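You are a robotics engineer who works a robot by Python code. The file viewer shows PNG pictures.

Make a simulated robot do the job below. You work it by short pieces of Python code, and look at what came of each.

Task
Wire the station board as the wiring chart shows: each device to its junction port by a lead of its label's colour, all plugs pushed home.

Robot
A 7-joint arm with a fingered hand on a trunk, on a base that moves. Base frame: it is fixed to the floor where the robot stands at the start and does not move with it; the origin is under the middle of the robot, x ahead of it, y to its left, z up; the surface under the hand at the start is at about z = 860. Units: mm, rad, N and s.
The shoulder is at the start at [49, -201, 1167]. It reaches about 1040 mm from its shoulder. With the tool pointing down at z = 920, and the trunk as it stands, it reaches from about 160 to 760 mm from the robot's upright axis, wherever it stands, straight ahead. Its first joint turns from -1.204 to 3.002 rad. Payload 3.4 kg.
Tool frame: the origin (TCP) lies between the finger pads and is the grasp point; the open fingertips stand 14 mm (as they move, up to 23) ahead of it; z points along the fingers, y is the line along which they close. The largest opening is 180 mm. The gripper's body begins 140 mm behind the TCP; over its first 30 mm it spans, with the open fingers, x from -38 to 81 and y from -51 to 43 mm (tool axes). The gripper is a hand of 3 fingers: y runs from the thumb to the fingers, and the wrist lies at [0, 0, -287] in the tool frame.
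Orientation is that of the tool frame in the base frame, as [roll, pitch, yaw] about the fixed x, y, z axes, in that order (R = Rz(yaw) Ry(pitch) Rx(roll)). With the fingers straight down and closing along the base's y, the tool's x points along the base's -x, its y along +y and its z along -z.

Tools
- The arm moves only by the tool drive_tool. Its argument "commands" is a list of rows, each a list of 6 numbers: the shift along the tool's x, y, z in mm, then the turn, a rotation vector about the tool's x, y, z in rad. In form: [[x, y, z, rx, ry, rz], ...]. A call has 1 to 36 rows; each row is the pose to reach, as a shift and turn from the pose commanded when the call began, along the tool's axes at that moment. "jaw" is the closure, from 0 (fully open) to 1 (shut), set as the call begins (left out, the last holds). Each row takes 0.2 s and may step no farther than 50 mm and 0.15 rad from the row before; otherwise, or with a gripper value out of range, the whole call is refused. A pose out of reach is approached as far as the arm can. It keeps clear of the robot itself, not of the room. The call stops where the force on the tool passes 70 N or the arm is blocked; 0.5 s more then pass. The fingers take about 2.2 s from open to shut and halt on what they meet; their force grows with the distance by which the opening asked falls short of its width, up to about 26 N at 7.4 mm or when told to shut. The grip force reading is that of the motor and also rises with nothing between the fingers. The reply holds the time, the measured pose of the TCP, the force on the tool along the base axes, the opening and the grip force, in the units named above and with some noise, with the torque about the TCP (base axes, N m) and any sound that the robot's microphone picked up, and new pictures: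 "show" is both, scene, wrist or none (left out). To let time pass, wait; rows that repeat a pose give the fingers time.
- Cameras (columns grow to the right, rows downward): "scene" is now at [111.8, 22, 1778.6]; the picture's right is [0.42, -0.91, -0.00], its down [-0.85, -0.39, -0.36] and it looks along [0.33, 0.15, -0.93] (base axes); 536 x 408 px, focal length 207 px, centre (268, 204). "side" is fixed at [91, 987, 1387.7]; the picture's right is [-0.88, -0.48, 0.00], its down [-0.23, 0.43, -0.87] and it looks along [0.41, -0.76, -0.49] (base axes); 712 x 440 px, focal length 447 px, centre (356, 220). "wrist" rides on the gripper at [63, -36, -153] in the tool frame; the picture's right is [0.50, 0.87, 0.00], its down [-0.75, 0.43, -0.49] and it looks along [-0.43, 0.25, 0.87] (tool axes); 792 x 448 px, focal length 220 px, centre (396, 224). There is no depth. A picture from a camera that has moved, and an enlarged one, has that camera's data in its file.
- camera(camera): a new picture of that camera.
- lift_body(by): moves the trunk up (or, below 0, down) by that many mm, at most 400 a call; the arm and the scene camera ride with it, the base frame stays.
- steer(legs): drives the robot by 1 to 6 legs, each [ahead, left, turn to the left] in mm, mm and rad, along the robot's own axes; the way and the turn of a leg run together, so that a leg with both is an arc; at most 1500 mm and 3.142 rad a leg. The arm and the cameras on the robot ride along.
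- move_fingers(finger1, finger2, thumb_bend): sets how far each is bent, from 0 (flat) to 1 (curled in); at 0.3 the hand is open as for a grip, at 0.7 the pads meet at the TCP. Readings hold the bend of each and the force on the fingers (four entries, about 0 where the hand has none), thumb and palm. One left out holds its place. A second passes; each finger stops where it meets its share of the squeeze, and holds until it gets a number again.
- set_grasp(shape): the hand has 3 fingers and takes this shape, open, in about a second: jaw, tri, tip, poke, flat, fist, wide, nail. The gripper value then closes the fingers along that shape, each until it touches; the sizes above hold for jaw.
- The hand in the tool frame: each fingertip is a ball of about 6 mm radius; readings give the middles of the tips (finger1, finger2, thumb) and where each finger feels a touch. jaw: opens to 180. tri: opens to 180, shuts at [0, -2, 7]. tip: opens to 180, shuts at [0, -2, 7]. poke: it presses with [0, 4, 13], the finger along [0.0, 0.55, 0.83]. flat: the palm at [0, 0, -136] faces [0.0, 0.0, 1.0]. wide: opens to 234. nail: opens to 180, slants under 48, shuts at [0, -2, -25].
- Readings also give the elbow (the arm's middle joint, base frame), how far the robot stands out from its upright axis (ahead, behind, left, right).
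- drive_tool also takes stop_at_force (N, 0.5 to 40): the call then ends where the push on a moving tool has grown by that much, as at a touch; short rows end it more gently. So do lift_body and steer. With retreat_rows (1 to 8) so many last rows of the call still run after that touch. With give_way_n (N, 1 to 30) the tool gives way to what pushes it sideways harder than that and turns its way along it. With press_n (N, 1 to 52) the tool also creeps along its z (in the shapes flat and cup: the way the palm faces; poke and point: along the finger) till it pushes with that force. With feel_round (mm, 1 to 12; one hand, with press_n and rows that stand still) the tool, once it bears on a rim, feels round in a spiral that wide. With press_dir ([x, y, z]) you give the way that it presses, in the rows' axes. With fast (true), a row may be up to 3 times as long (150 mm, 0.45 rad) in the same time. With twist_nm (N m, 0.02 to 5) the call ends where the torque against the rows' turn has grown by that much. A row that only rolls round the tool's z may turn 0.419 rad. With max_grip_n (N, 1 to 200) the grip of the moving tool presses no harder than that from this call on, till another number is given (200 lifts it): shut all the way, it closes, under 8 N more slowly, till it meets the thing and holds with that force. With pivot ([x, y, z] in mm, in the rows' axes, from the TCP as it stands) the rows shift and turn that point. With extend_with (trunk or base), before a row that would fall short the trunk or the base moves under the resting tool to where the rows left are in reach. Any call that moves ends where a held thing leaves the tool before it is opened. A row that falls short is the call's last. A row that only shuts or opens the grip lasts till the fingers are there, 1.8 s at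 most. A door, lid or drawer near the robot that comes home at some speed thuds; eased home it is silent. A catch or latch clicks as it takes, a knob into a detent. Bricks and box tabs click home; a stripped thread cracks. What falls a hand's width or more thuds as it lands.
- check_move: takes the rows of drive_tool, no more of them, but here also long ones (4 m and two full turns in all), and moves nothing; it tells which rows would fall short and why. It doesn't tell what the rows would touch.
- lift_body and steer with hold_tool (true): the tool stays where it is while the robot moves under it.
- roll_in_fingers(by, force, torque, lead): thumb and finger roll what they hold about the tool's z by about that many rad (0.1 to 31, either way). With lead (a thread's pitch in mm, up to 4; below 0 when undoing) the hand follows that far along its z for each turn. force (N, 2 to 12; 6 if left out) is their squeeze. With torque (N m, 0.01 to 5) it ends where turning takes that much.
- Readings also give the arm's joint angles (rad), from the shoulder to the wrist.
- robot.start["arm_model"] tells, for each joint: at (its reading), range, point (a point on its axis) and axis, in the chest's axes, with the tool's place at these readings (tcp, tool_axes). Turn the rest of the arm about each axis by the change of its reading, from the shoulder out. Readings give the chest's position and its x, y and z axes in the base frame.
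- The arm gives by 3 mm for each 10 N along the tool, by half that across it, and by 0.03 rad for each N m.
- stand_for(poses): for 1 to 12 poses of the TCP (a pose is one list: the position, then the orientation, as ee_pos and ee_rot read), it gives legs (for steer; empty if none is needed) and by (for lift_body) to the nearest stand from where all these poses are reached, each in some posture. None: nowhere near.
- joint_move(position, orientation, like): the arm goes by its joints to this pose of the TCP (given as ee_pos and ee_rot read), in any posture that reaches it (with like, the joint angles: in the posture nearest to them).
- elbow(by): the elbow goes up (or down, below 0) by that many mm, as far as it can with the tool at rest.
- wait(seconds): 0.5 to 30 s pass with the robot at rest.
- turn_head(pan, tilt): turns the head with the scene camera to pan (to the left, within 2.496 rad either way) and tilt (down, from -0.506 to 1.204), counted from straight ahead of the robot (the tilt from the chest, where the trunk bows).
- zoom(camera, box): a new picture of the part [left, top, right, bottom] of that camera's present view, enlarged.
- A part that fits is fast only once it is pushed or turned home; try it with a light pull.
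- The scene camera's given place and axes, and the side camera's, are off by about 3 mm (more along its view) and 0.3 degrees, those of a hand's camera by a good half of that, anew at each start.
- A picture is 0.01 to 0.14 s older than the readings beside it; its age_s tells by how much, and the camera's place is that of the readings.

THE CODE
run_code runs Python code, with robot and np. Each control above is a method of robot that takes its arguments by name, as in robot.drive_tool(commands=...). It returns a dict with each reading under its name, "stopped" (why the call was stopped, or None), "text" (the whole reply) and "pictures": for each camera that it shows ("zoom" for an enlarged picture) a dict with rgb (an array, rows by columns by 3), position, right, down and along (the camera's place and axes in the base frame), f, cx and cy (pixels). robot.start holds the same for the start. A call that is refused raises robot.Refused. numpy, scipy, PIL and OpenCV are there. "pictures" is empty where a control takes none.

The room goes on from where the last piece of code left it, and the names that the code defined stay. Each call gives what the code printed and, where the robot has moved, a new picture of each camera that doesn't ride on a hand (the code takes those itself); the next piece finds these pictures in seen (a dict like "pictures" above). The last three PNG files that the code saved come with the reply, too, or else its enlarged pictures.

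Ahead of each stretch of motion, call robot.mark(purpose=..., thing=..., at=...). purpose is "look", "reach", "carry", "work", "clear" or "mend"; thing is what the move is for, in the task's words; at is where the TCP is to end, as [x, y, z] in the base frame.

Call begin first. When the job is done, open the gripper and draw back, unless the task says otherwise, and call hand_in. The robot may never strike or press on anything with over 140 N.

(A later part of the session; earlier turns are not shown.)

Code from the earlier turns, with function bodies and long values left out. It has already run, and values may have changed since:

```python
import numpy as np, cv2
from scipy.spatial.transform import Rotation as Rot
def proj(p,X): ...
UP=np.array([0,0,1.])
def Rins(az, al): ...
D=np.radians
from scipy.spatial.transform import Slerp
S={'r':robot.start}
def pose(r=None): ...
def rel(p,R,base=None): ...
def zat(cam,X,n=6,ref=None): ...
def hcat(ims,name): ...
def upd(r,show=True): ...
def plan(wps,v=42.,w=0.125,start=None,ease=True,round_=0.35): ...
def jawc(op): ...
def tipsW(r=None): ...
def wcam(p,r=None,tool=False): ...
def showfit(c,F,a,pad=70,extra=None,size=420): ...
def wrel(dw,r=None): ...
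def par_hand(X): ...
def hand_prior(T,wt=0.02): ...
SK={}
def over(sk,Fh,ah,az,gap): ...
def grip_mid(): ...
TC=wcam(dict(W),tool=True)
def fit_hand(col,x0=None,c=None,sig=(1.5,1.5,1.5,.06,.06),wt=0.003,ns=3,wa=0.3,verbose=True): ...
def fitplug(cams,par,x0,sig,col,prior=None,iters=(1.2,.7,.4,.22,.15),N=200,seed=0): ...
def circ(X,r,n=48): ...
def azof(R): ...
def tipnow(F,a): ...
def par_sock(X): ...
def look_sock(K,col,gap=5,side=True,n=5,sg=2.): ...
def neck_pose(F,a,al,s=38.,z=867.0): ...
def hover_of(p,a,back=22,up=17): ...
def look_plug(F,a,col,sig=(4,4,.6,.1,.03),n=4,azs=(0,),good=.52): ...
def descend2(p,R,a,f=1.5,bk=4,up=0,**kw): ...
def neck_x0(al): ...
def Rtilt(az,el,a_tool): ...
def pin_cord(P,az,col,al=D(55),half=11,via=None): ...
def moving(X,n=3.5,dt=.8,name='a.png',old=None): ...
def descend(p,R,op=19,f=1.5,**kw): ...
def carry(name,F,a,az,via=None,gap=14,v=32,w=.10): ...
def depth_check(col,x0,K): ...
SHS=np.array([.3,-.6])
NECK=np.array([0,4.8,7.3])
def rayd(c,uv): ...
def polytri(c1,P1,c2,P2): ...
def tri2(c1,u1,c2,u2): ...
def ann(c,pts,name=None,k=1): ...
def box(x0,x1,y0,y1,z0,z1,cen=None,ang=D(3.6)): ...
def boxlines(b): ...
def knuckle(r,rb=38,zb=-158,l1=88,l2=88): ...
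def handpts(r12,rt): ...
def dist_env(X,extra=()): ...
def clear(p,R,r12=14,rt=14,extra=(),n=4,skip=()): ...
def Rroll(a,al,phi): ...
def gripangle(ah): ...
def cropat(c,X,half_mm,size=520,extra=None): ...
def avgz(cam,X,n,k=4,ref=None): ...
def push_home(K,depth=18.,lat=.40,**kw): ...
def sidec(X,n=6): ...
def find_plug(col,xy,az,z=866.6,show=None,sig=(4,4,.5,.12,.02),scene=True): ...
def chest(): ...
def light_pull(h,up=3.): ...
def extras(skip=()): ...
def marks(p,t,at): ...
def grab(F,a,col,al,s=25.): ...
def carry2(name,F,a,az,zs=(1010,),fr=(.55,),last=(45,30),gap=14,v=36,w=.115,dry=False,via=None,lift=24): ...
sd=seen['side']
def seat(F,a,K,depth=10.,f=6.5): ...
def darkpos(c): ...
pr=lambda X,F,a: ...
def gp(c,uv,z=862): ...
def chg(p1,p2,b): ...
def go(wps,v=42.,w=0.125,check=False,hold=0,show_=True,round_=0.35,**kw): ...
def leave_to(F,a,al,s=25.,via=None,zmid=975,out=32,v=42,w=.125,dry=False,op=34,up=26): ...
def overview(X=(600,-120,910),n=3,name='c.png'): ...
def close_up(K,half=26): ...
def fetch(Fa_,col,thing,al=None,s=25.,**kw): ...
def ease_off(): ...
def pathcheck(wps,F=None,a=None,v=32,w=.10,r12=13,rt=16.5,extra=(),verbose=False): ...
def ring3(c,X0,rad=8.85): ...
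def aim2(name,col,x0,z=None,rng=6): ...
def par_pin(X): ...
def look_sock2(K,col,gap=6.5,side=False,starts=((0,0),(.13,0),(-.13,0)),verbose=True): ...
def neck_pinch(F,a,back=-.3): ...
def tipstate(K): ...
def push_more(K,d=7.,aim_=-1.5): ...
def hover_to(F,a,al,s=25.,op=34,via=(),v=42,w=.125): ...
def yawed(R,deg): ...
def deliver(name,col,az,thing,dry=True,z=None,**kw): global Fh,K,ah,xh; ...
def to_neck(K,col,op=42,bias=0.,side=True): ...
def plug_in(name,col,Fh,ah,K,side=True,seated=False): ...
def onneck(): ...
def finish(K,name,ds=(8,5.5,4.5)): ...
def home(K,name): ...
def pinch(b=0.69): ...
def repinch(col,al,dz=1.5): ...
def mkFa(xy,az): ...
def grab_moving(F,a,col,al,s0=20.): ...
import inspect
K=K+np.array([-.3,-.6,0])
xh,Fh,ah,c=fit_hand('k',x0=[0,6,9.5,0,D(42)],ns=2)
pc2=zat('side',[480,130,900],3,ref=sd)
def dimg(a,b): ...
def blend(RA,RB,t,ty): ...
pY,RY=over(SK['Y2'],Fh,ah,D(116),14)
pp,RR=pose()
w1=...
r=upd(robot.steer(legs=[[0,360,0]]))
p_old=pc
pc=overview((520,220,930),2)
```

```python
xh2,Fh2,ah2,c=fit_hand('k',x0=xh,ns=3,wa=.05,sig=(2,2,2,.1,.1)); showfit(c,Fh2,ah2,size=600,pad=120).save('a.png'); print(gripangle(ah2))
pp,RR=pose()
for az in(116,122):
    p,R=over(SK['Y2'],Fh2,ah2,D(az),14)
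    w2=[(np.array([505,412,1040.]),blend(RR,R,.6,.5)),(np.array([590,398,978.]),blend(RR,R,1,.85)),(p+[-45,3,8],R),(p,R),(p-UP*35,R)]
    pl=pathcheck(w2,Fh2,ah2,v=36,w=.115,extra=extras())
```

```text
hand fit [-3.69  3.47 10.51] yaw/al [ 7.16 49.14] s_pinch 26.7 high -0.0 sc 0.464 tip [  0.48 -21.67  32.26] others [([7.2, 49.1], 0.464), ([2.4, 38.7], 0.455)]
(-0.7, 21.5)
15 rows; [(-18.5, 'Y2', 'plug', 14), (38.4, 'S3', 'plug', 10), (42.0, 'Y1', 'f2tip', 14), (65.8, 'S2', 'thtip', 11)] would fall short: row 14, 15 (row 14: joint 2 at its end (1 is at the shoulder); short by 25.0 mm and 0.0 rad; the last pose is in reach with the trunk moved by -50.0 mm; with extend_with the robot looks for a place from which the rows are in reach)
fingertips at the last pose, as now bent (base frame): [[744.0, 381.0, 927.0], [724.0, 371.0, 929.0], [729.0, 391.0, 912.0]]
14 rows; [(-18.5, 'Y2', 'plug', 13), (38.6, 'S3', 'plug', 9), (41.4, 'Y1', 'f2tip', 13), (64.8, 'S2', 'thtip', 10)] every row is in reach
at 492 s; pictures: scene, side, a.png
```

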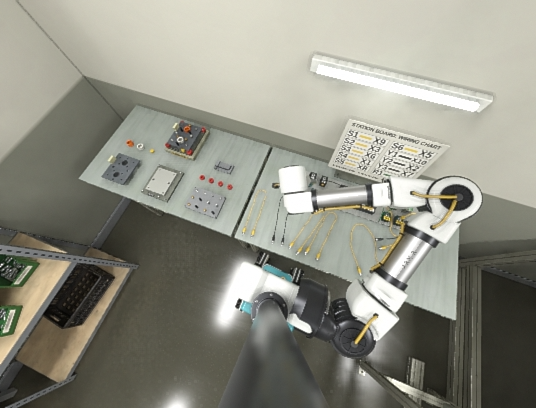

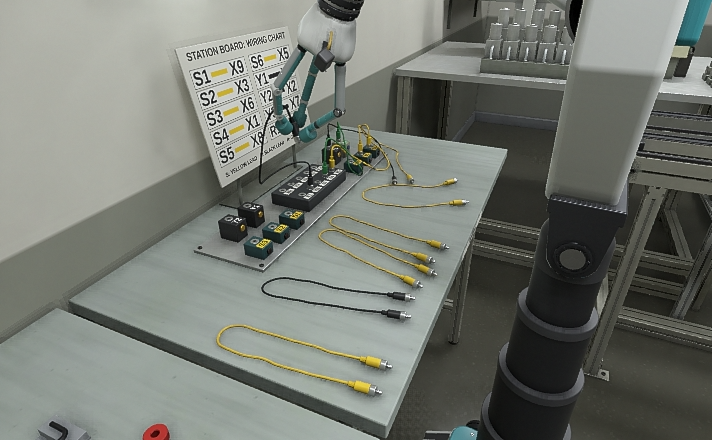

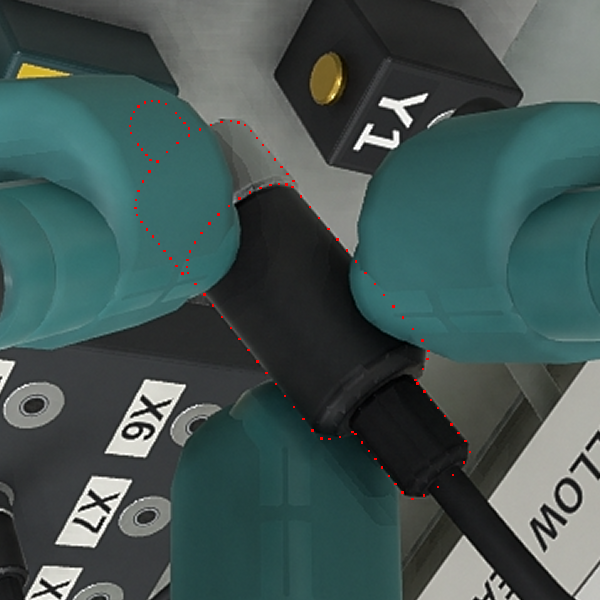

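```python
def totool(c):
    pp,RR=pose(); d=dict(c); d['position']=RR.T@(np.array(c['position'])-pp)
    for k in('right','down','along'): d[k]=RR.T@np.array(c[k])
    return d
def fit_hand2(col,x0,starts=((0,0),(.08,.15),(-.05,-.08)),shs=None):
    pp,RR=pose(); mid=grip_mid(); F0,a0=[v[0] for v in par_hand(np.array(x0)[None])]
    cw=wcam(avgz('wrist',F0+14*a0,5,k=2,ref=TC),tool=True); cs=totool(zat('side',pp+RR@(F0+14*a0),6,ref=sd)); cs['shift']=5
    hp=hand_prior([mid,mid],.003); shs=SHS if shs is None else shs
    pr=lambda X,F,a: hp(X[:,:5],F,a)+.001*((X[:,5:]-shs)**2).sum(1)
    out=sorted([fitplug([cw,cs],lambda X:par_hand(X[:,:5]),[*x0[:3],x0[3]+d1,x0[4]+d2,*shs],(1.5,1.5,1.5,.07,.07,2,2),col,prior=pr,N=260,seed=i,iters=(1.3,.9,.6,.35,.2,.14,.12)) for i,(d1,d2) in enumerate(starts)],key=lambda o:-o[3])
    for o in out: print(o[0][:3].round(1),np.degrees(o[0][3:5]).round(1),o[0][5:].round(1),'tip',(o[1]-9.5*o[2]).round(1),'sc %.3f'%o[3])
    x,F,a,sc=out[0]; hcat([showfit(cw,F,a,size=500),showfit(cs,F+x[5]*cs['right']+x[6]*cs['down'],a,size=500)],'a.png'); return x[:5],F,a
xh2,Fh2,ah2=fit_hand2('k',np.array([-3.5,3.5,10.5,.06,D(42)])); print(SHS)
```

```text
[-3.7  3.5 10.4] [ 7.7 51.4] [-1.1 -1.8] tip [  0.8 -22.4  31.2] sc 0.961
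[-3.9  3.5 10.9] [ 7.9 52. ] [-1.1 -2.2] tip [  0.7 -22.6  31.4] sc 0.952
[-3.8  3.5 10.6] [ 8.3 52. ] [-0.9 -1.8] tip [  1.1 -22.6  31. ] sc 0.943
[ 0.3 -0.6]
at 492 s; pictures: a.png
```

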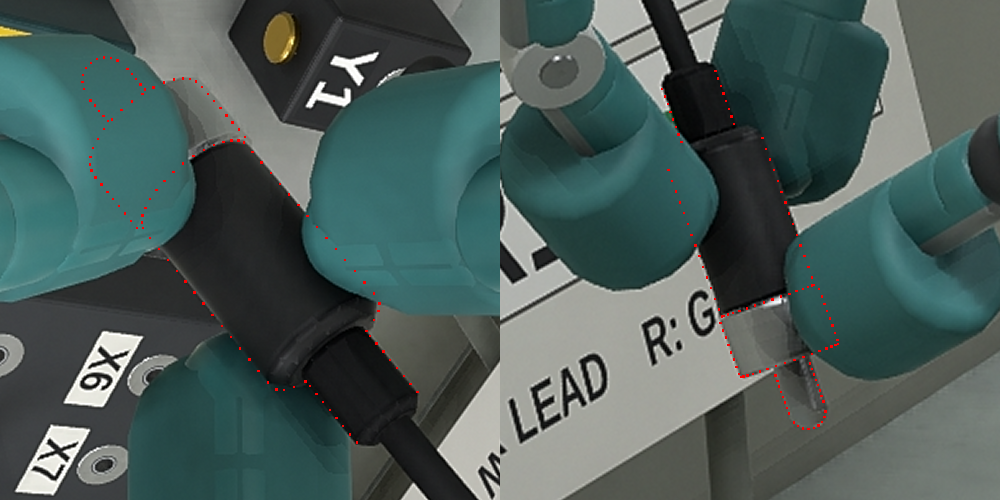

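```python
xh,Fh,ah=xh2,Fh2,ah2
def fitK(name,col,thing):
    global xh,Fh,ah,K
    xh,Fh,ah,K=aim2(name,col,xh)
pp,RR=pose()
p,R=over(SK['Y2'],Fh,ah,D(124),14)
w2=[(np.array([508,410,1045.]),blend(RR,R,.6,.5)),(np.array([590,398,980.]),blend(RR,R,1,.85)),(p+[-45,3,8],R),(p,R)]
pathcheck(w2+[(p-UP*30,R)],Fh,ah,v=36,w=.115,extra=extras())
if S['reach'].startswith('every'):
    marks('carry','black lead plug to Y2',p-UP*14)
    r=go(w2,v=36,w=.115); print(gripangle(ah))
    xh,Fh,ah,K=aim2('Y2','k',xh,z=911.7)
    pc=overview((620,300,900),3)
```

```text
14 rows; [(-18.0, 'Y2', 'plug', 13), (39.7, 'S3', 'plug', 9), (43.4, 'Y1', 'f2tip', 13), (63.7, 'S2', 'thtip', 10)] every row is in reach
t 495.7 stop: None | p [731.8, 387.4, 961.9] F [-0.5, 0.6, -0.7] M [0.06, 0.0, 0.02] open 8.7 grip 3.7 
   ff [3.7, 3.6, 0.0, 0.1, 0.0, 0.0] tips [[6.5, 5.7, 8.3], [-15.0, 5.2, 9.3], [-0.5, -15.7, 7.0]] q [1.429, -0.344, -2.152, 0.929, 1.175, -1.751, 2.274]
   >> ['touch: [[3.1, 5.2, 7.9], [-10.7, 4.7, 8.7], -]', "joints allow a turn about the tool's z of: [0.873, -5.236]", 'stops so far: 1']
(-10.3, 21.5)
hand fit [([-3.5, 3.5, 10.1], [7.8, 50.8], [1.0, -22.2, 31.1], 0.525), ([-3.6, 3.3, 10.6], [6.8, 48.8], [0.3, -21.7, 32.6], 0.516)]
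ring [733.31 375.74 911.7 ] 1.15 refined [733.27 375.84 911.7 ] radius 8.86 n 73 -> dz 0.1
tip-socket [ 1.01  0.81 13.62] axis [-0.01  0.01  1.  ]
at 496 s; pictures: scene, side, a.png, c.png
```

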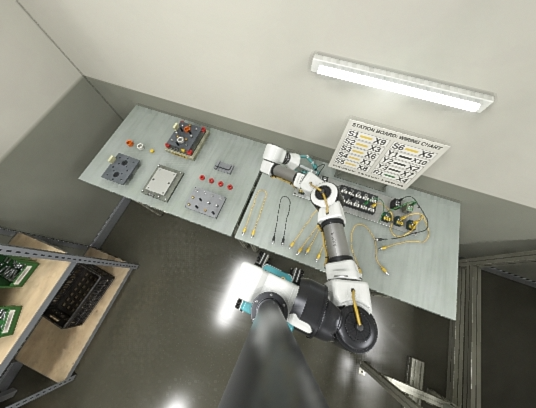

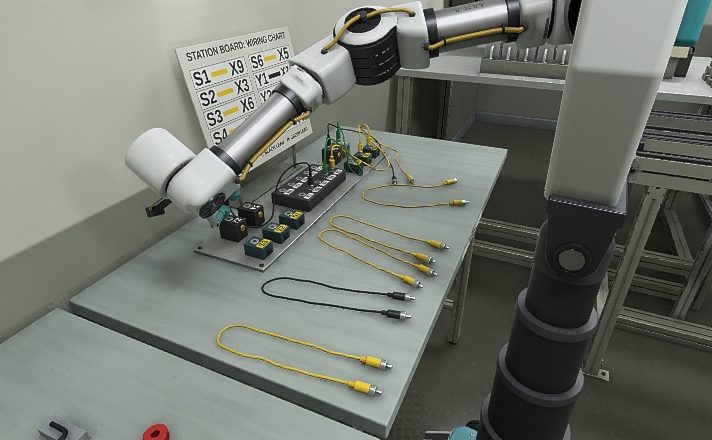

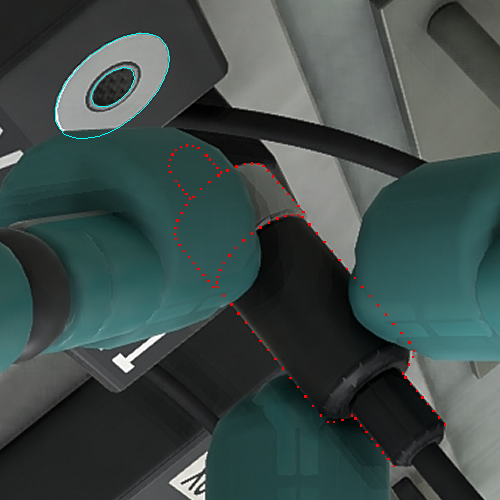

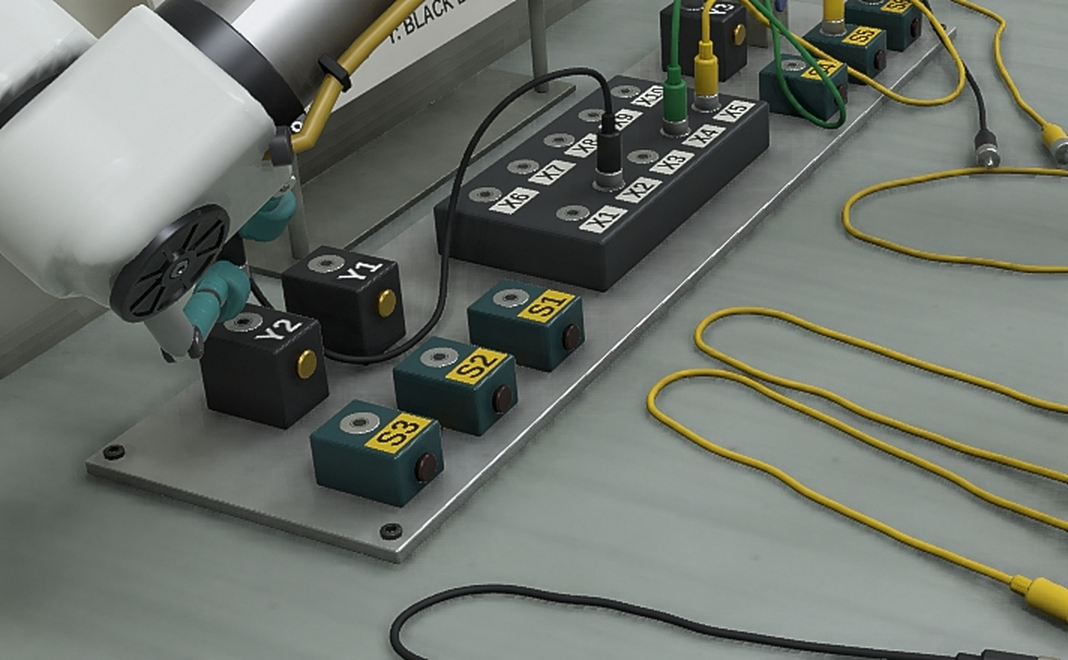

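```python
def to_neck(K,col,op=42,bias=0.,side=True,al=D(43)):
    pp,RR=pose(); R=Rins(azof(RR),al); ang=np.linalg.norm(Rot.from_matrix(RR.T@R).as_rotvec())
    if ang<D(4.5): R=RR
    h=-R[:,1].copy(); h[2]=0; h/=np.linalg.norm(h); u=.6*max(S['r']['force'][2],0.)
    n0=pp+RR@NECK; dl=K+UP*44.3-h*bias-n0+UP*u; z=dl[2]; sl=Slerp([0,1],Rot.from_matrix([RR,R]))
    ds=[np.array([0,0,2.5]),np.array([0,0,min(6.5,z*.4)]),dl*[.4,.4,.65],dl*[.85,.85,.92],dl]; Qs=sl([0,.1,.45,.85,1]).as_matrix()
    r=upd(robot.drive_tool(commands=[[float(x) for x in rel(n0+d-Q@NECK,Q)] for d,Q in zip(ds,Qs)],jaw=jawc(op)))
    F,a,ims=look_sock2(K,col,side=side); pp,RR=pose(); e=RR.T@(F+38*a-pp)-NECK; print('neck error (tool)',e,'world',RR@e)
    return F,a,ims
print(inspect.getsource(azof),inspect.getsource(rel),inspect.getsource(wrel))
sn=plug_in('Y2','k',Fh,ah,K,side=False)
if sn: ease_off()
pc=overview((560,280,900),3)
```

```text
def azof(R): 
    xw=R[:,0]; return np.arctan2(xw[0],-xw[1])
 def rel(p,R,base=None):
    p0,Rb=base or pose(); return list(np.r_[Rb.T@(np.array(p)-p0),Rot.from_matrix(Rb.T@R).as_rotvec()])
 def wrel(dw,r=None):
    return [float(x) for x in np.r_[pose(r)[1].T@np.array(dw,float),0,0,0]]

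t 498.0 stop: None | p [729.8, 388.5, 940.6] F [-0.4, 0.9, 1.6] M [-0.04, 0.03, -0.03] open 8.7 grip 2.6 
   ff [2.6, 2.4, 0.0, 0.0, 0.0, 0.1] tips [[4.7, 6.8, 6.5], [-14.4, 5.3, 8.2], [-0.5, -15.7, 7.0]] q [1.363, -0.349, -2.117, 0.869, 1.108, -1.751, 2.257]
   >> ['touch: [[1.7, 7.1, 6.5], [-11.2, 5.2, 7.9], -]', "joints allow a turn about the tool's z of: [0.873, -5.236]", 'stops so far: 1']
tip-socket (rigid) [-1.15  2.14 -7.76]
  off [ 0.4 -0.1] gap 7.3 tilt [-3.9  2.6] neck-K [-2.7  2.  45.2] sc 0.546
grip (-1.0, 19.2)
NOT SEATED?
at 499 s; pictures: scene, side, a.png, c.png
```

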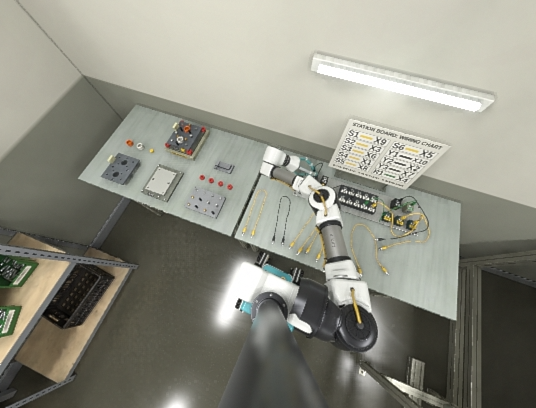

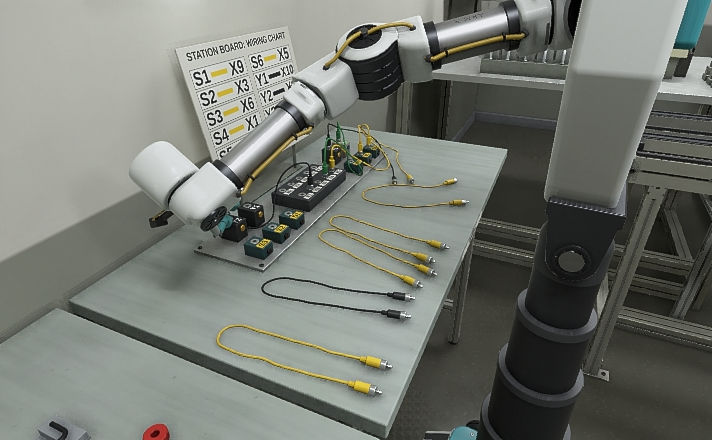

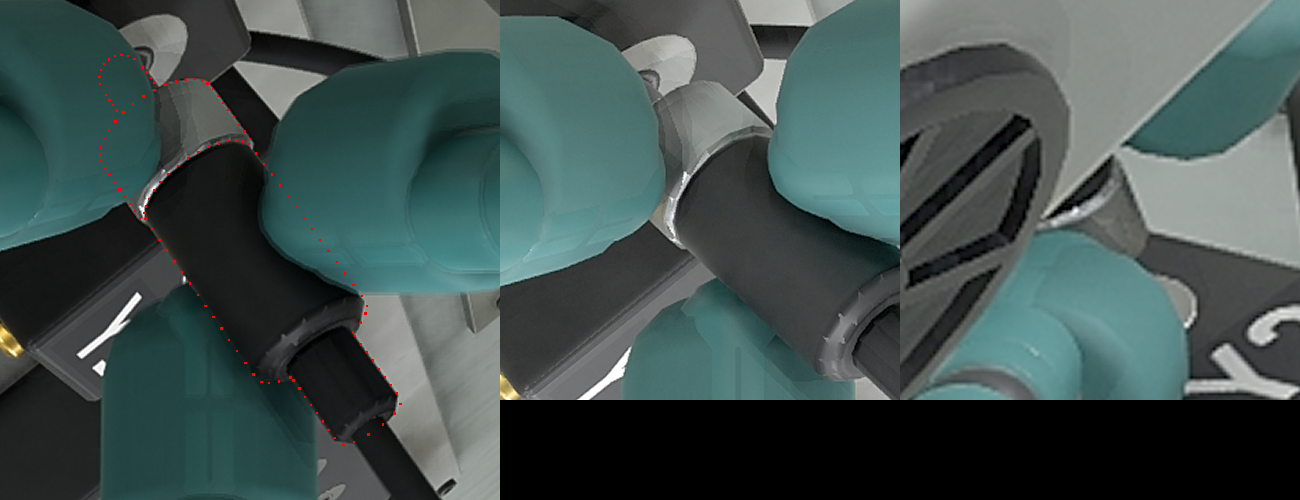

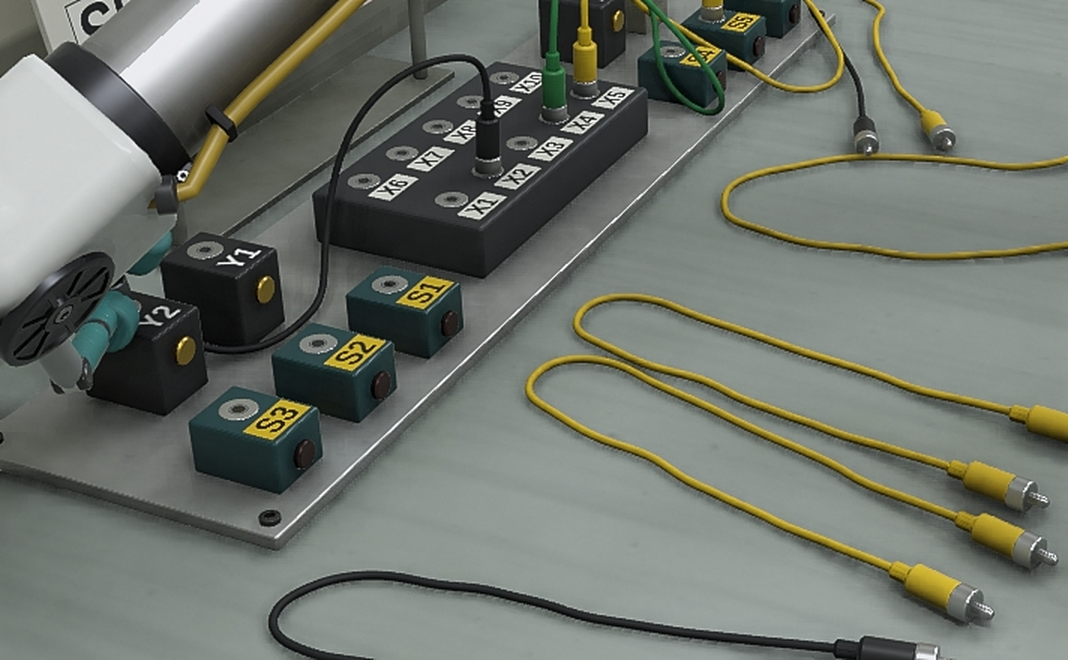

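```python
pp,RR=pose()
cw=wcam(avgz('wrist',RR.T@(K+UP*16-pp),6,k=3,ref=TC)); cs=avgz('side',K+UP*16,6,k=3,ref=sd); cs['shift']=5
pr=lambda X,F,a: .0003*(X[:,:2]**2).sum(1)+.002*((X[:,5:]-SHS)**2).sum(1)+.002*((F-9.5*a)[:,2]-K[2]+1.5)**2
out=sorted([fitplug([cw,cs],par_pin,[0,0,7.5,t1,t2,*SHS],[2,2,1.5,.1,.1,1,1],'k',prior=pr,N=260,seed=i,iters=(1.2,.8,.5,.3,.2,.14,.12)) for i,(t1,t2) in enumerate(((0,0),(.2,0),(.2,-.2),(.15,.15)))],key=lambda o:-o[3])
for o in out: print(o[0][:3].round(1),np.degrees(o[0][3:5]).round(1),o[0][5:].round(1),'tip',(o[1]-9.5*o[2]-K).round(1),'sc %.3f'%o[3])
x,F,a,sc=out[0]
hcat([showfit(cw,F,a,extra=[proj(cw,circ(K,8.85)),proj(cw,circ(K,3.3))],size=600,pad=60),showfit(cs,F+x[5]*cs['right']+x[6]*cs['down'],a,extra=[proj(cs,circ(K,8.85))],size=600,pad=40)],'a.png')
hcat([cropat(cw,K+UP*5,14,600),cropat(cs,K+UP*12,22,600)],'b.png')
```

```text
[0.9 0.3 8.5] [ 4.4 12.8] [-1.7  1.8] tip [ 0.8  0.  -1. ] sc 0.834
[ 1. -0.  9.] [ 4.  14.9] [-1.4  1.7] tip [ 0.9 -0.2 -0.5] sc 0.831
[ 1.  -0.1  9. ] [ 4.  14.8] [-1.3  1.9] tip [ 1.  -0.2 -0.5] sc 0.831
[ 0.9 -0.1  8.9] [ 4.1 14.5] [-1.4  1.8] tip [ 0.9 -0.3 -0.6] sc 0.831
at 499 s; pictures: a.png, b.png
```

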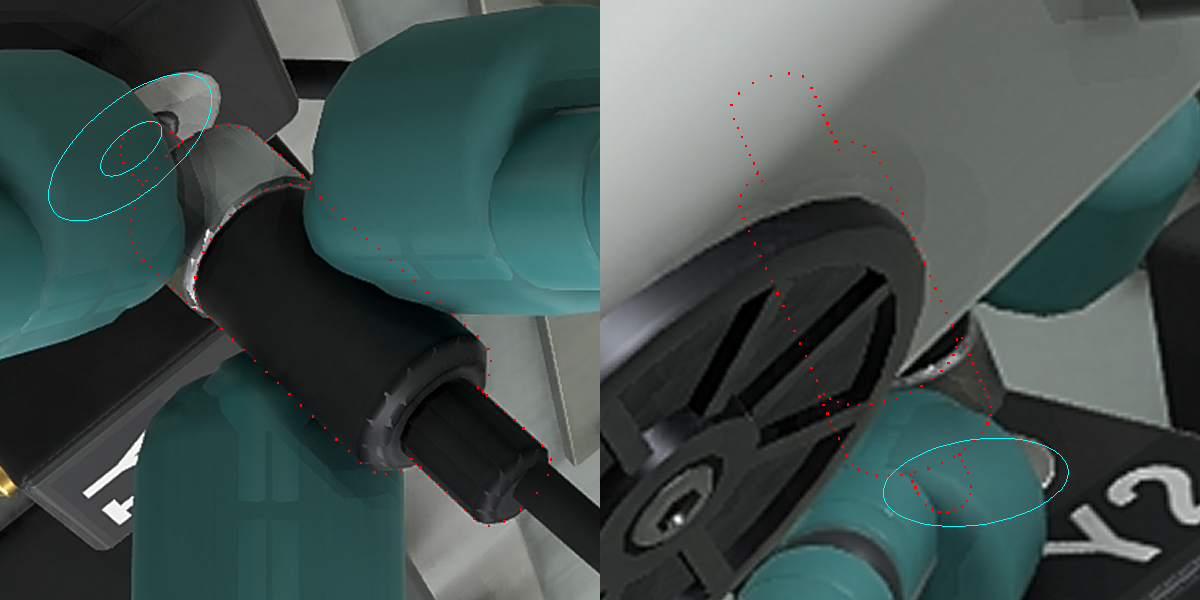

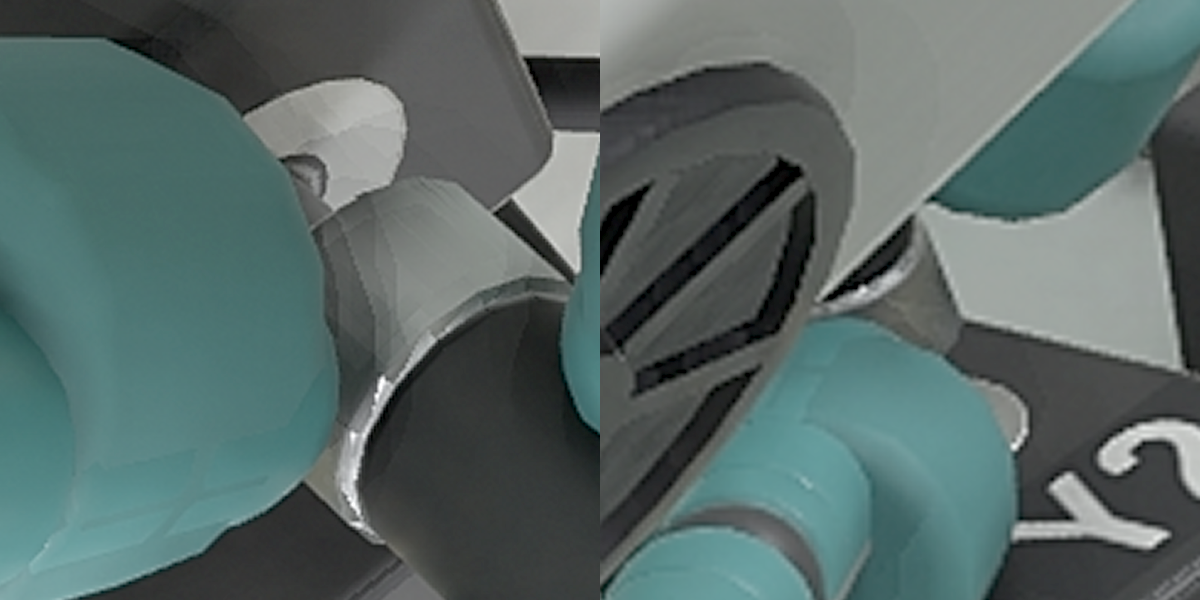

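```python
r=upd(robot.wait(seconds=0.5)); pp,RR=pose(); print(gripangle(ah))
cw=wcam(avgz('wrist',RR.T@(K+UP*18-pp),5,k=3,ref=TC)); cs=avgz('side',K+UP*16,6,k=3,ref=sd); cs['shift']=5
sh0=np.array([-1.3,-.7]); mid=pp+RR@grip_mid()
def pr(X,F,a):
    v=mid-F; d=v-(v*a).sum(1)[:,None]*a
    return .001*(X[:,:2]**2).sum(1)+.02*((X[:,5:]-sh0)**2).sum(1)+.002*(d**2).sum(1)
out=sorted([fitplug([cw,cs],par_pin,[1,0,g,t1,t2,*sh0],[1.5,1.5,1.5,.07,.07,.4,.4],'k',prior=pr,N=260,seed=i,iters=(1.2,.8,.5,.3,.2,.14,.12)) for i,(g,t1,t2) in enumerate(((9,.07,.25),(12,.1,.3),(11,.15,.35),(8,.05,.15)))],key=lambda o:-o[3])
for o in out: print(o[0][:3].round(1),np.degrees(o[0][3:5]).round(1),o[0][5:].round(1),'tip',(o[1]-9.5*o[2]-K).round(1),'sc %.3f'%o[3],'a tool',RR.T@o[2],'s',((mid-o[1])@o[2]).round(1))
x,F,a,sc=out[0]
hcat([showfit(cw,F,a,extra=[proj(cw,circ(K,8.85)),proj(cw,circ(K,3.3))],size=600,pad=60),showfit(cs,F+x[5]*cs['right']+x[6]*cs['down'],a,extra=[proj(cs,circ(K+x[5]*cs['right']+x[6]*cs['down'],8.85))],size=600,pad=40)],'a.png')
```

```text
t 499.2 stop: None | p [729.8, 388.3, 940.2] F [0.4, -0.5, 0.3] M [0.0, 0.03, -0.03] open 8.2 grip 2.7 
   ff [3.1, 3.1, 0.0, 0.0, 0.0, 0.0] tips [[7.3, 6.2, 7.5], [-10.8, 5.2, 6.7], [-0.5, -15.7, 7.0]] q [1.363, -0.347, -2.117, 0.871, 1.107, -1.752, 2.257]
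   >> ['mean force: [0.2, 0.38, 0.01]', 'touch: [[5.9, 5.6, 8.8], [-9.0, 4.9, 6.8], -]', 'stops so far: 1']
(9.2, 18.1)
[ 1.  -1.4  9.6] [-0.1  7.7] [-0.9 -0.3] tip [ 1.  -1.4  0.1] sc 0.770 a tool [-0.06  0.7  -0.71] s 18.8
[ 1.1 -2.   9.5] [-0.3  8.8] [-1.2 -0.4] tip [ 1.1 -2.   0. ] sc 0.762 a tool [-0.05  0.69 -0.72] s 18.9
[ 1.  -1.8  9.7] [-0.3  9.2] [-1.  -0.6] tip [ 1.  -1.8  0.2] sc 0.762 a tool [-0.05  0.68 -0.73] s 18.7
[ 1.2 -3.  10.2] [-0.8 12.5] [-1.  -0.3] tip [ 1.2 -2.9  0.7] sc 0.747 a tool [-0.03  0.65 -0.76] s 18.5
at 499 s; pictures: scene, side, a.png
```

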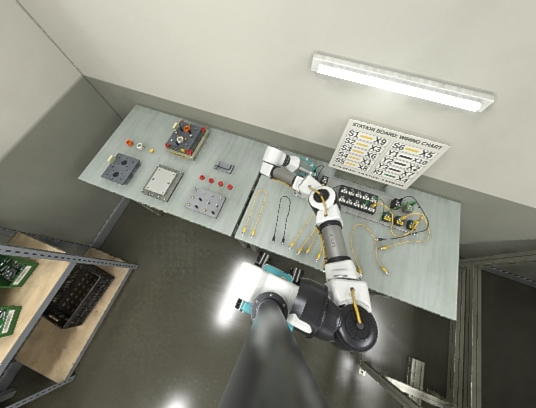

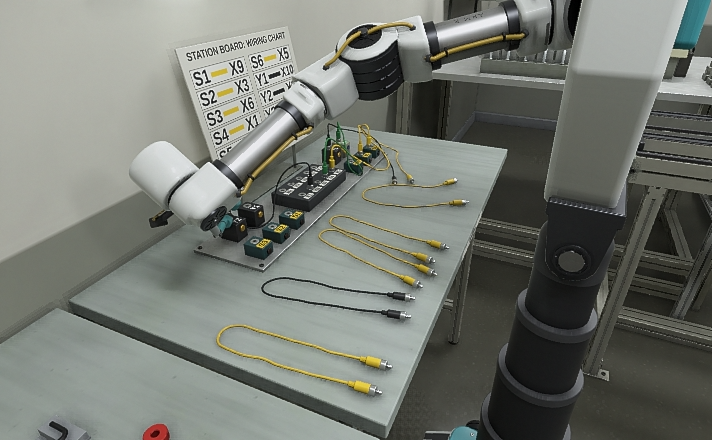

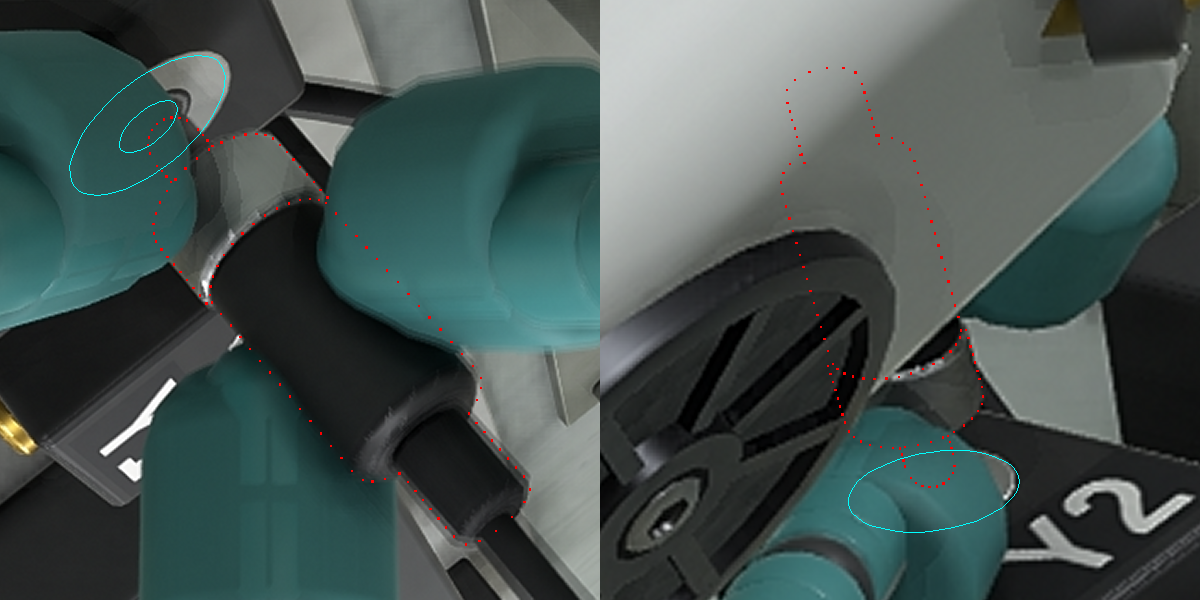

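```python
Fh=RR.T@(F-pp); ah=RR.T@a
marks('work','seat plug in Y2',pp-UP*3)
r=upd(robot.move_fingers(finger1=.71,finger2=.71)); pp,RR=pose()
T=np.array(r['fingertips']); xh=np.array([*(Fh+19*ah),0.06,D(45)])
xh,Fh,ah,c=fit_hand('k',x0=np.r_[xh[:3]+5*ah,.05,D(45)],ns=3,wt=.0005,wa=.3); showfit(c,Fh,ah,size=500,pad=120).save('a.png')
print('tip-K',pp+RR@(Fh-9.5*ah)-K,'axis',RR@ah,gripangle(ah),tipsW().round(1))
```

```text
t 500.3 stop: None | p [730.0, 388.8, 940.3] F [1.0, 0.9, 1.1] M [0.03, -0.03, 0.02] open 4.1 grip 6.0 
   ff [6.4, 5.1, 0.0, 0.0, 0.0, 0.0] tips [[8.3, 1.0, 6.7], [-8.5, 6.0, 9.6], [-0.5, -15.7, 7.0]] q [1.363, -0.347, -2.117, 0.873, 1.107, -1.751, 2.258]
   >> ['mean force: [0.68, 0.75, 0.26]', 'touch: [[5.7, 2.2, 8.1], [-7.2, 6.2, 8.7], -]', 'stops so far: 1']
hand fit [-1.09  8.87  6.05] yaw/al [ 1.26 44.82] s_pinch 18.7 high 2.3 sc 0.540 tip [ -0.35 -14.74  29.8 ] others [([1.5, 45.8], 0.535), ([1.5, 45.8], 0.535)]
tip-K [ 0.75 -0.91 -1.3 ] axis [0.03 0.15 0.99] (19.0, 17.8) [[739.7 388.3 935.8]
 [729.1 374.7 940.1]
 [725.3 391.  923.9]]
at 500 s; pictures: scene, side, a.png
```

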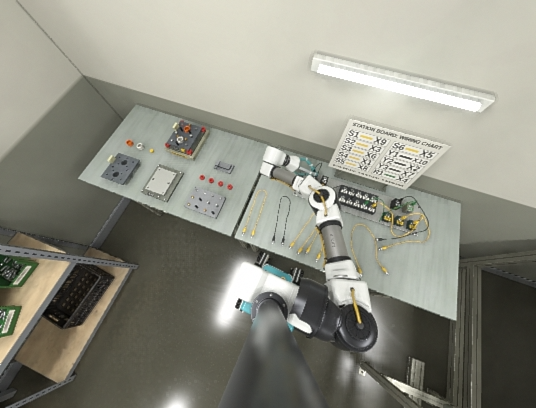

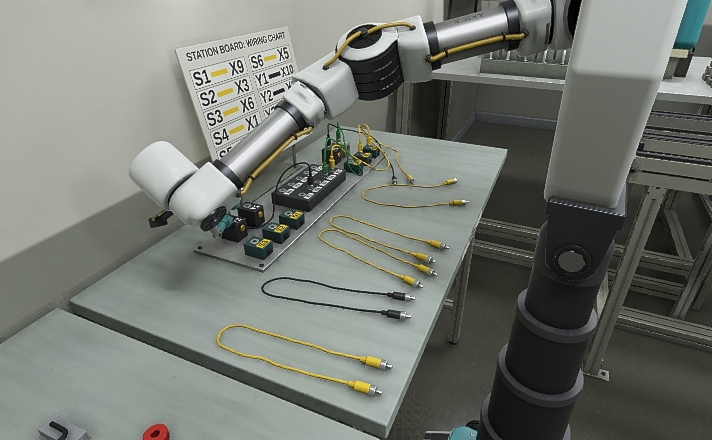

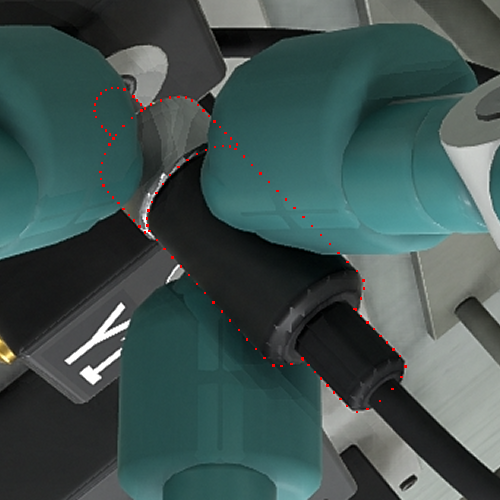

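```python
pp,RR=pose(); p0,R=over(K+np.array([.3,-.4,0]),Fh,ah,azof(RR),0)
pl=plan([(p0-UP*1.6,R)],v=5,w=.05,ease=False)+[(p0-UP*g,R) for g in (3,4.4,5.8,7.2)]
r=upd(robot.drive_tool(commands=[[float(x) for x in rel(*q)] for q in pl],stop_at_force=5)); print('tip (rigid)',tipnow(Fh,ah)-K,gripangle(ah),tipsW().round(1))
F,a,im0=look_sock2(K,'k',gap=7.5,side=True); hcat(im0+close_up(K,20),'a.png')
```

```text
t 502.3 stop: None | p [729.0, 384.3, 937.7] F [0.8, 0.9, 4.6] M [0.02, -0.06, -0.01] open 5.8 grip 6.5 
   ff [7.2, 5.6, 0.0, 0.0, 0.0, 0.1] tips [[8.1, 3.7, 6.6], [-9.6, 8.2, 8.9], [-0.5, -15.7, 7.0]] q [1.41, -0.201, -2.025, 1.117, 1.072, -1.71, 2.402]
   >> ['touch: [[5.7, 4.3, 9.5], [-7.4, 7.6, 8.5], -]', "joints allow a turn about the tool's z of: [1.047, -5.411]", 'stops so far: 1']
tip (rigid) [ 0.65 -0.76 -5.53] (21.0, 18.4) [[739.7 382.8 935.4]
 [727.8 368.9 937.4]
 [724.8 389.  921.7]]
  off [0.9 0.6] gap 6.0 tilt [ 1.  -5.4] neck-K [ 1.6 -3.5 43.8] sc 0.948
  off [ 0.9 -0. ] gap 6.2 tilt [ 0.6 -2.5] neck-K [ 1.4 -1.9 44.1] sc 0.936
  off [0.9 0.1] gap 6.3 tilt [ 0.6 -2.5] neck-K [ 1.4 -1.8 44.2] sc 0.935
at 502 s; pictures: scene, side, a.png
```

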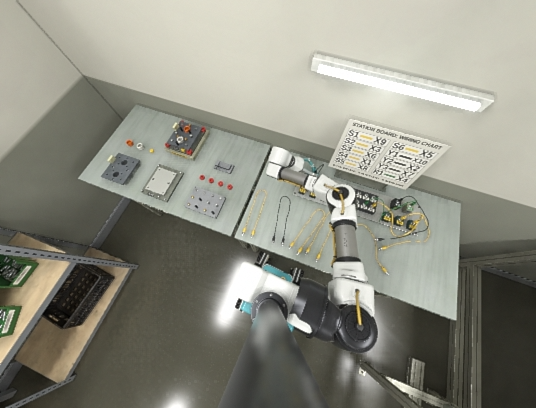

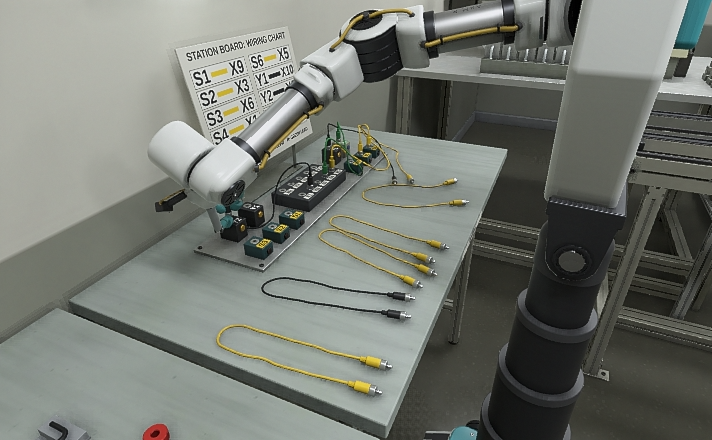

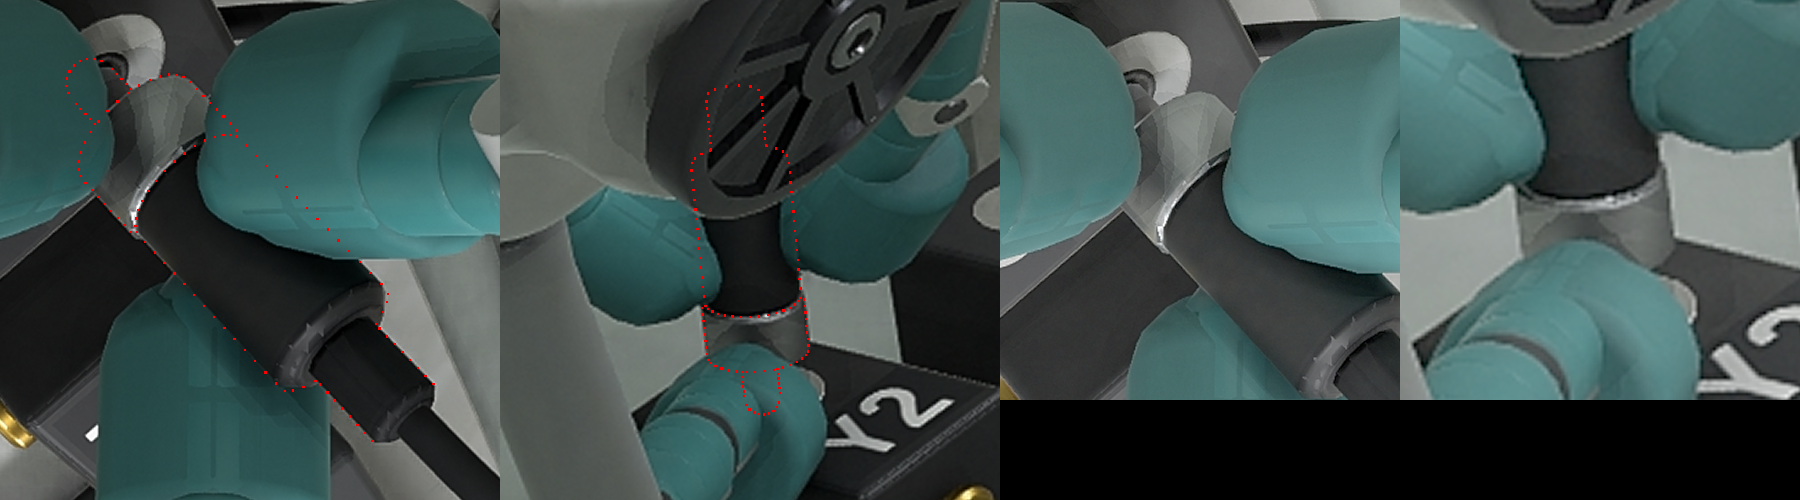

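```python
K=K+np.array([.6,0,0])
sn=plug_in('Y2','k',Fh,ah,K,side=False,seated=True)
if sn: ease_off()
pc=overview((520,280,900),3)
```

```text
t 503.7 stop: None | p [727.7, 381.7, 959.2] F [-0.5, -0.1, 0.1] M [0.04, 0.0, 0.0] open 43.6 grip 0.0 
   ff [0.1, 0.0, 0.0, 0.0, 0.0, 0.0] tips [[23.3, 13.7, 6.9], [-23.9, 13.5, 8.2], [0.3, -28.5, 6.9]] q [1.442, -0.178, -1.993, 1.168, 1.08, -1.744, 2.4]
   >> ["joints allow a turn about the tool's z of: [1.222, -5.411]", 'stops so far: 1']
  off [-0.4 -0.4] gap 8.0 tilt [ 2.1 -5.5] neck-K [ 1.2 -4.8 45.8] sc 0.694
  off [-0.4 -0.4] gap 8.0 tilt [ 2.1 -5.5] neck-K [ 1.2 -4.8 45.8] sc 0.694
  off [-0.3 -0.6] gap 7.2 tilt [ 2.4 -8.3] neck-K [ 1.6 -7.  44.7] sc 0.688
neck error (tool) [0.18 3.32 3.12] world [ 2.7  -3.67  0.11]
t 504.5 stop: None | p [730.8, 377.8, 957.9] F [-0.4, -0.8, 0.9] M [0.0, 0.01, -0.02] open 43.0 grip 0.0 
   ff [0.0, 0.0, 0.0, 0.1, 0.0, 0.0] tips [[23.3, 13.7, 6.9], [-23.9, 13.5, 8.2], [0.3, -28.5, 6.9]] q [1.442, -0.173, -1.993, 1.166, 1.077, -1.742, 2.395]
   >> ["joints allow a turn about the tool's z of: [1.222, -5.411]", 'stops so far: 1']
t 505.8 stop: None | p [729.8, 378.4, 958.7] F [-0.5, -0.3, 1.0] M [0.03, 0.02, 0.02] open 17.9 grip 2.6 
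   ff [2.8, 2.8, 0.0, 0.0, 0.0, 0.0] tips [[8.6, 4.1, 6.8], [-8.1, 4.4, 6.3], [0.3, -28.5, 6.9]] q [1.443, -0.173, -1.993, 1.166, 1.077, -1.742, 2.395]
   >> ['mean force: [0.04, 0.17, 0.19]', 'touch: [[4.5, 3.8, 7.0], [-3.6, 5.6, 6.8], -]', 'stops so far: 1']
mid-neck [-0.89  1.24 -0.17] angle (7.5, 16.7)
   neck toward thumb -3.1, along x -2.9, height 45.3, gap 16.7, Fz 1.0, Fh 0.0, angle (7.5, 16.7)
t 507.7 stop: None | p [729.2, 383.7, 949.2] F [0.6, 0.0, 11.3] M [-0.12, -0.12, 0.04] open 25.2 grip 10.2 
   ff [9.7, 9.1, 0.0, 0.0, 0.0, 0.1] tips [[7.8, 11.9, 7.3], [-7.4, 11.6, 6.4], [0.3, -28.5, 6.9]] q [1.422, -0.197, -2.016, 1.127, 1.073, -1.721, 2.402]
   >> ['touch: [[6.1, 10.9, 8.0], [-4.4, 11.6, 8.7], -]', "joints allow a turn about the tool's z of: [1.222, -5.411]", 'stops so far: 1']
   neck toward thumb -3.9, along x 0.1, height 41.0, gap 15.2, Fz 11.3, Fh -0.3, angle (14.7, 15.2)
t 509.1 stop: None | p [726.3, 387.3, 945.7] F [-1.5, 0.1, 15.8] M [-0.21, -0.16, 0.0] open 28.2 grip 9.1 
   ff [9.1, 9.4, 0.1, 0.0, 0.0, 0.1] tips [[8.3, 15.4, 6.6], [-7.4, 15.3, 8.0], [0.3, -28.5, 6.9]] q [1.41, -0.211, -2.019, 1.11, 1.065, -1.719, 2.403]
   >> ['touch: [[4.5, 13.7, 9.3], [-3.4, 14.8, 8.4], -]', "joints allow a turn about the tool's z of: [1.047, -5.411]", 'stops so far: 1']
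   neck toward thumb -2.2, along x 0.0, height 39.7, gap 15.7, Fz 15.8, Fh 0.9, angle (2.9, 15.8)
t 510.1 stop: None | p [724.1, 389.6, 940.9] F [-1.2, 1.3, 17.7] M [-0.22, -0.16, -0.02] open 27.8 grip 10.1 
   ff [9.8, 10.4, 0.0, 0.0, 0.1, 0.1] tips [[8.2, 14.2, 6.7], [-7.4, 15.3, 8.0], [0.3, -28.5, 6.9]] q [1.401, -0.216, -2.023, 1.103, 1.061, -1.719, 2.407]
   >> ['touch: [[5.9, 12.6, 7.7], [-3.4, 13.1, 8.9], -]', "joints allow a turn about the tool's z of: [1.047, -5.411]", 'heard: snap', 'stops so far: 1']
   neck toward thumb 1.4, along x -0.5, height 34.5, gap 15.6, Fz 17.7, Fh 1.8, angle (-14.2, 15.7)
Y2 SNAP
t 511.3 stop: None | p [726.5, 383.9, 948.8] F [-0.2, 1.3, -0.7] M [-0.03, -0.01, -0.03] open 19.1 grip 3.2 
   ff [3.4, 3.3, 0.1, 0.0, 0.0, 0.1] tips [[9.4, 5.4, 5.9], [-7.1, 6.5, 7.5], [0.3, -28.5, 6.9]] q [1.421, -0.185, -1.998, 1.147, 1.068, -1.731, 2.403]
   >> ['touch: [[4.7, 4.8, 7.1], [-3.2, 6.2, 7.2], -]', "joints allow a turn about the tool's z of: [1.222, -5.411]", 'stops so far: 1']
at 511 s; pictures: scene, side, a.png, c.png
```

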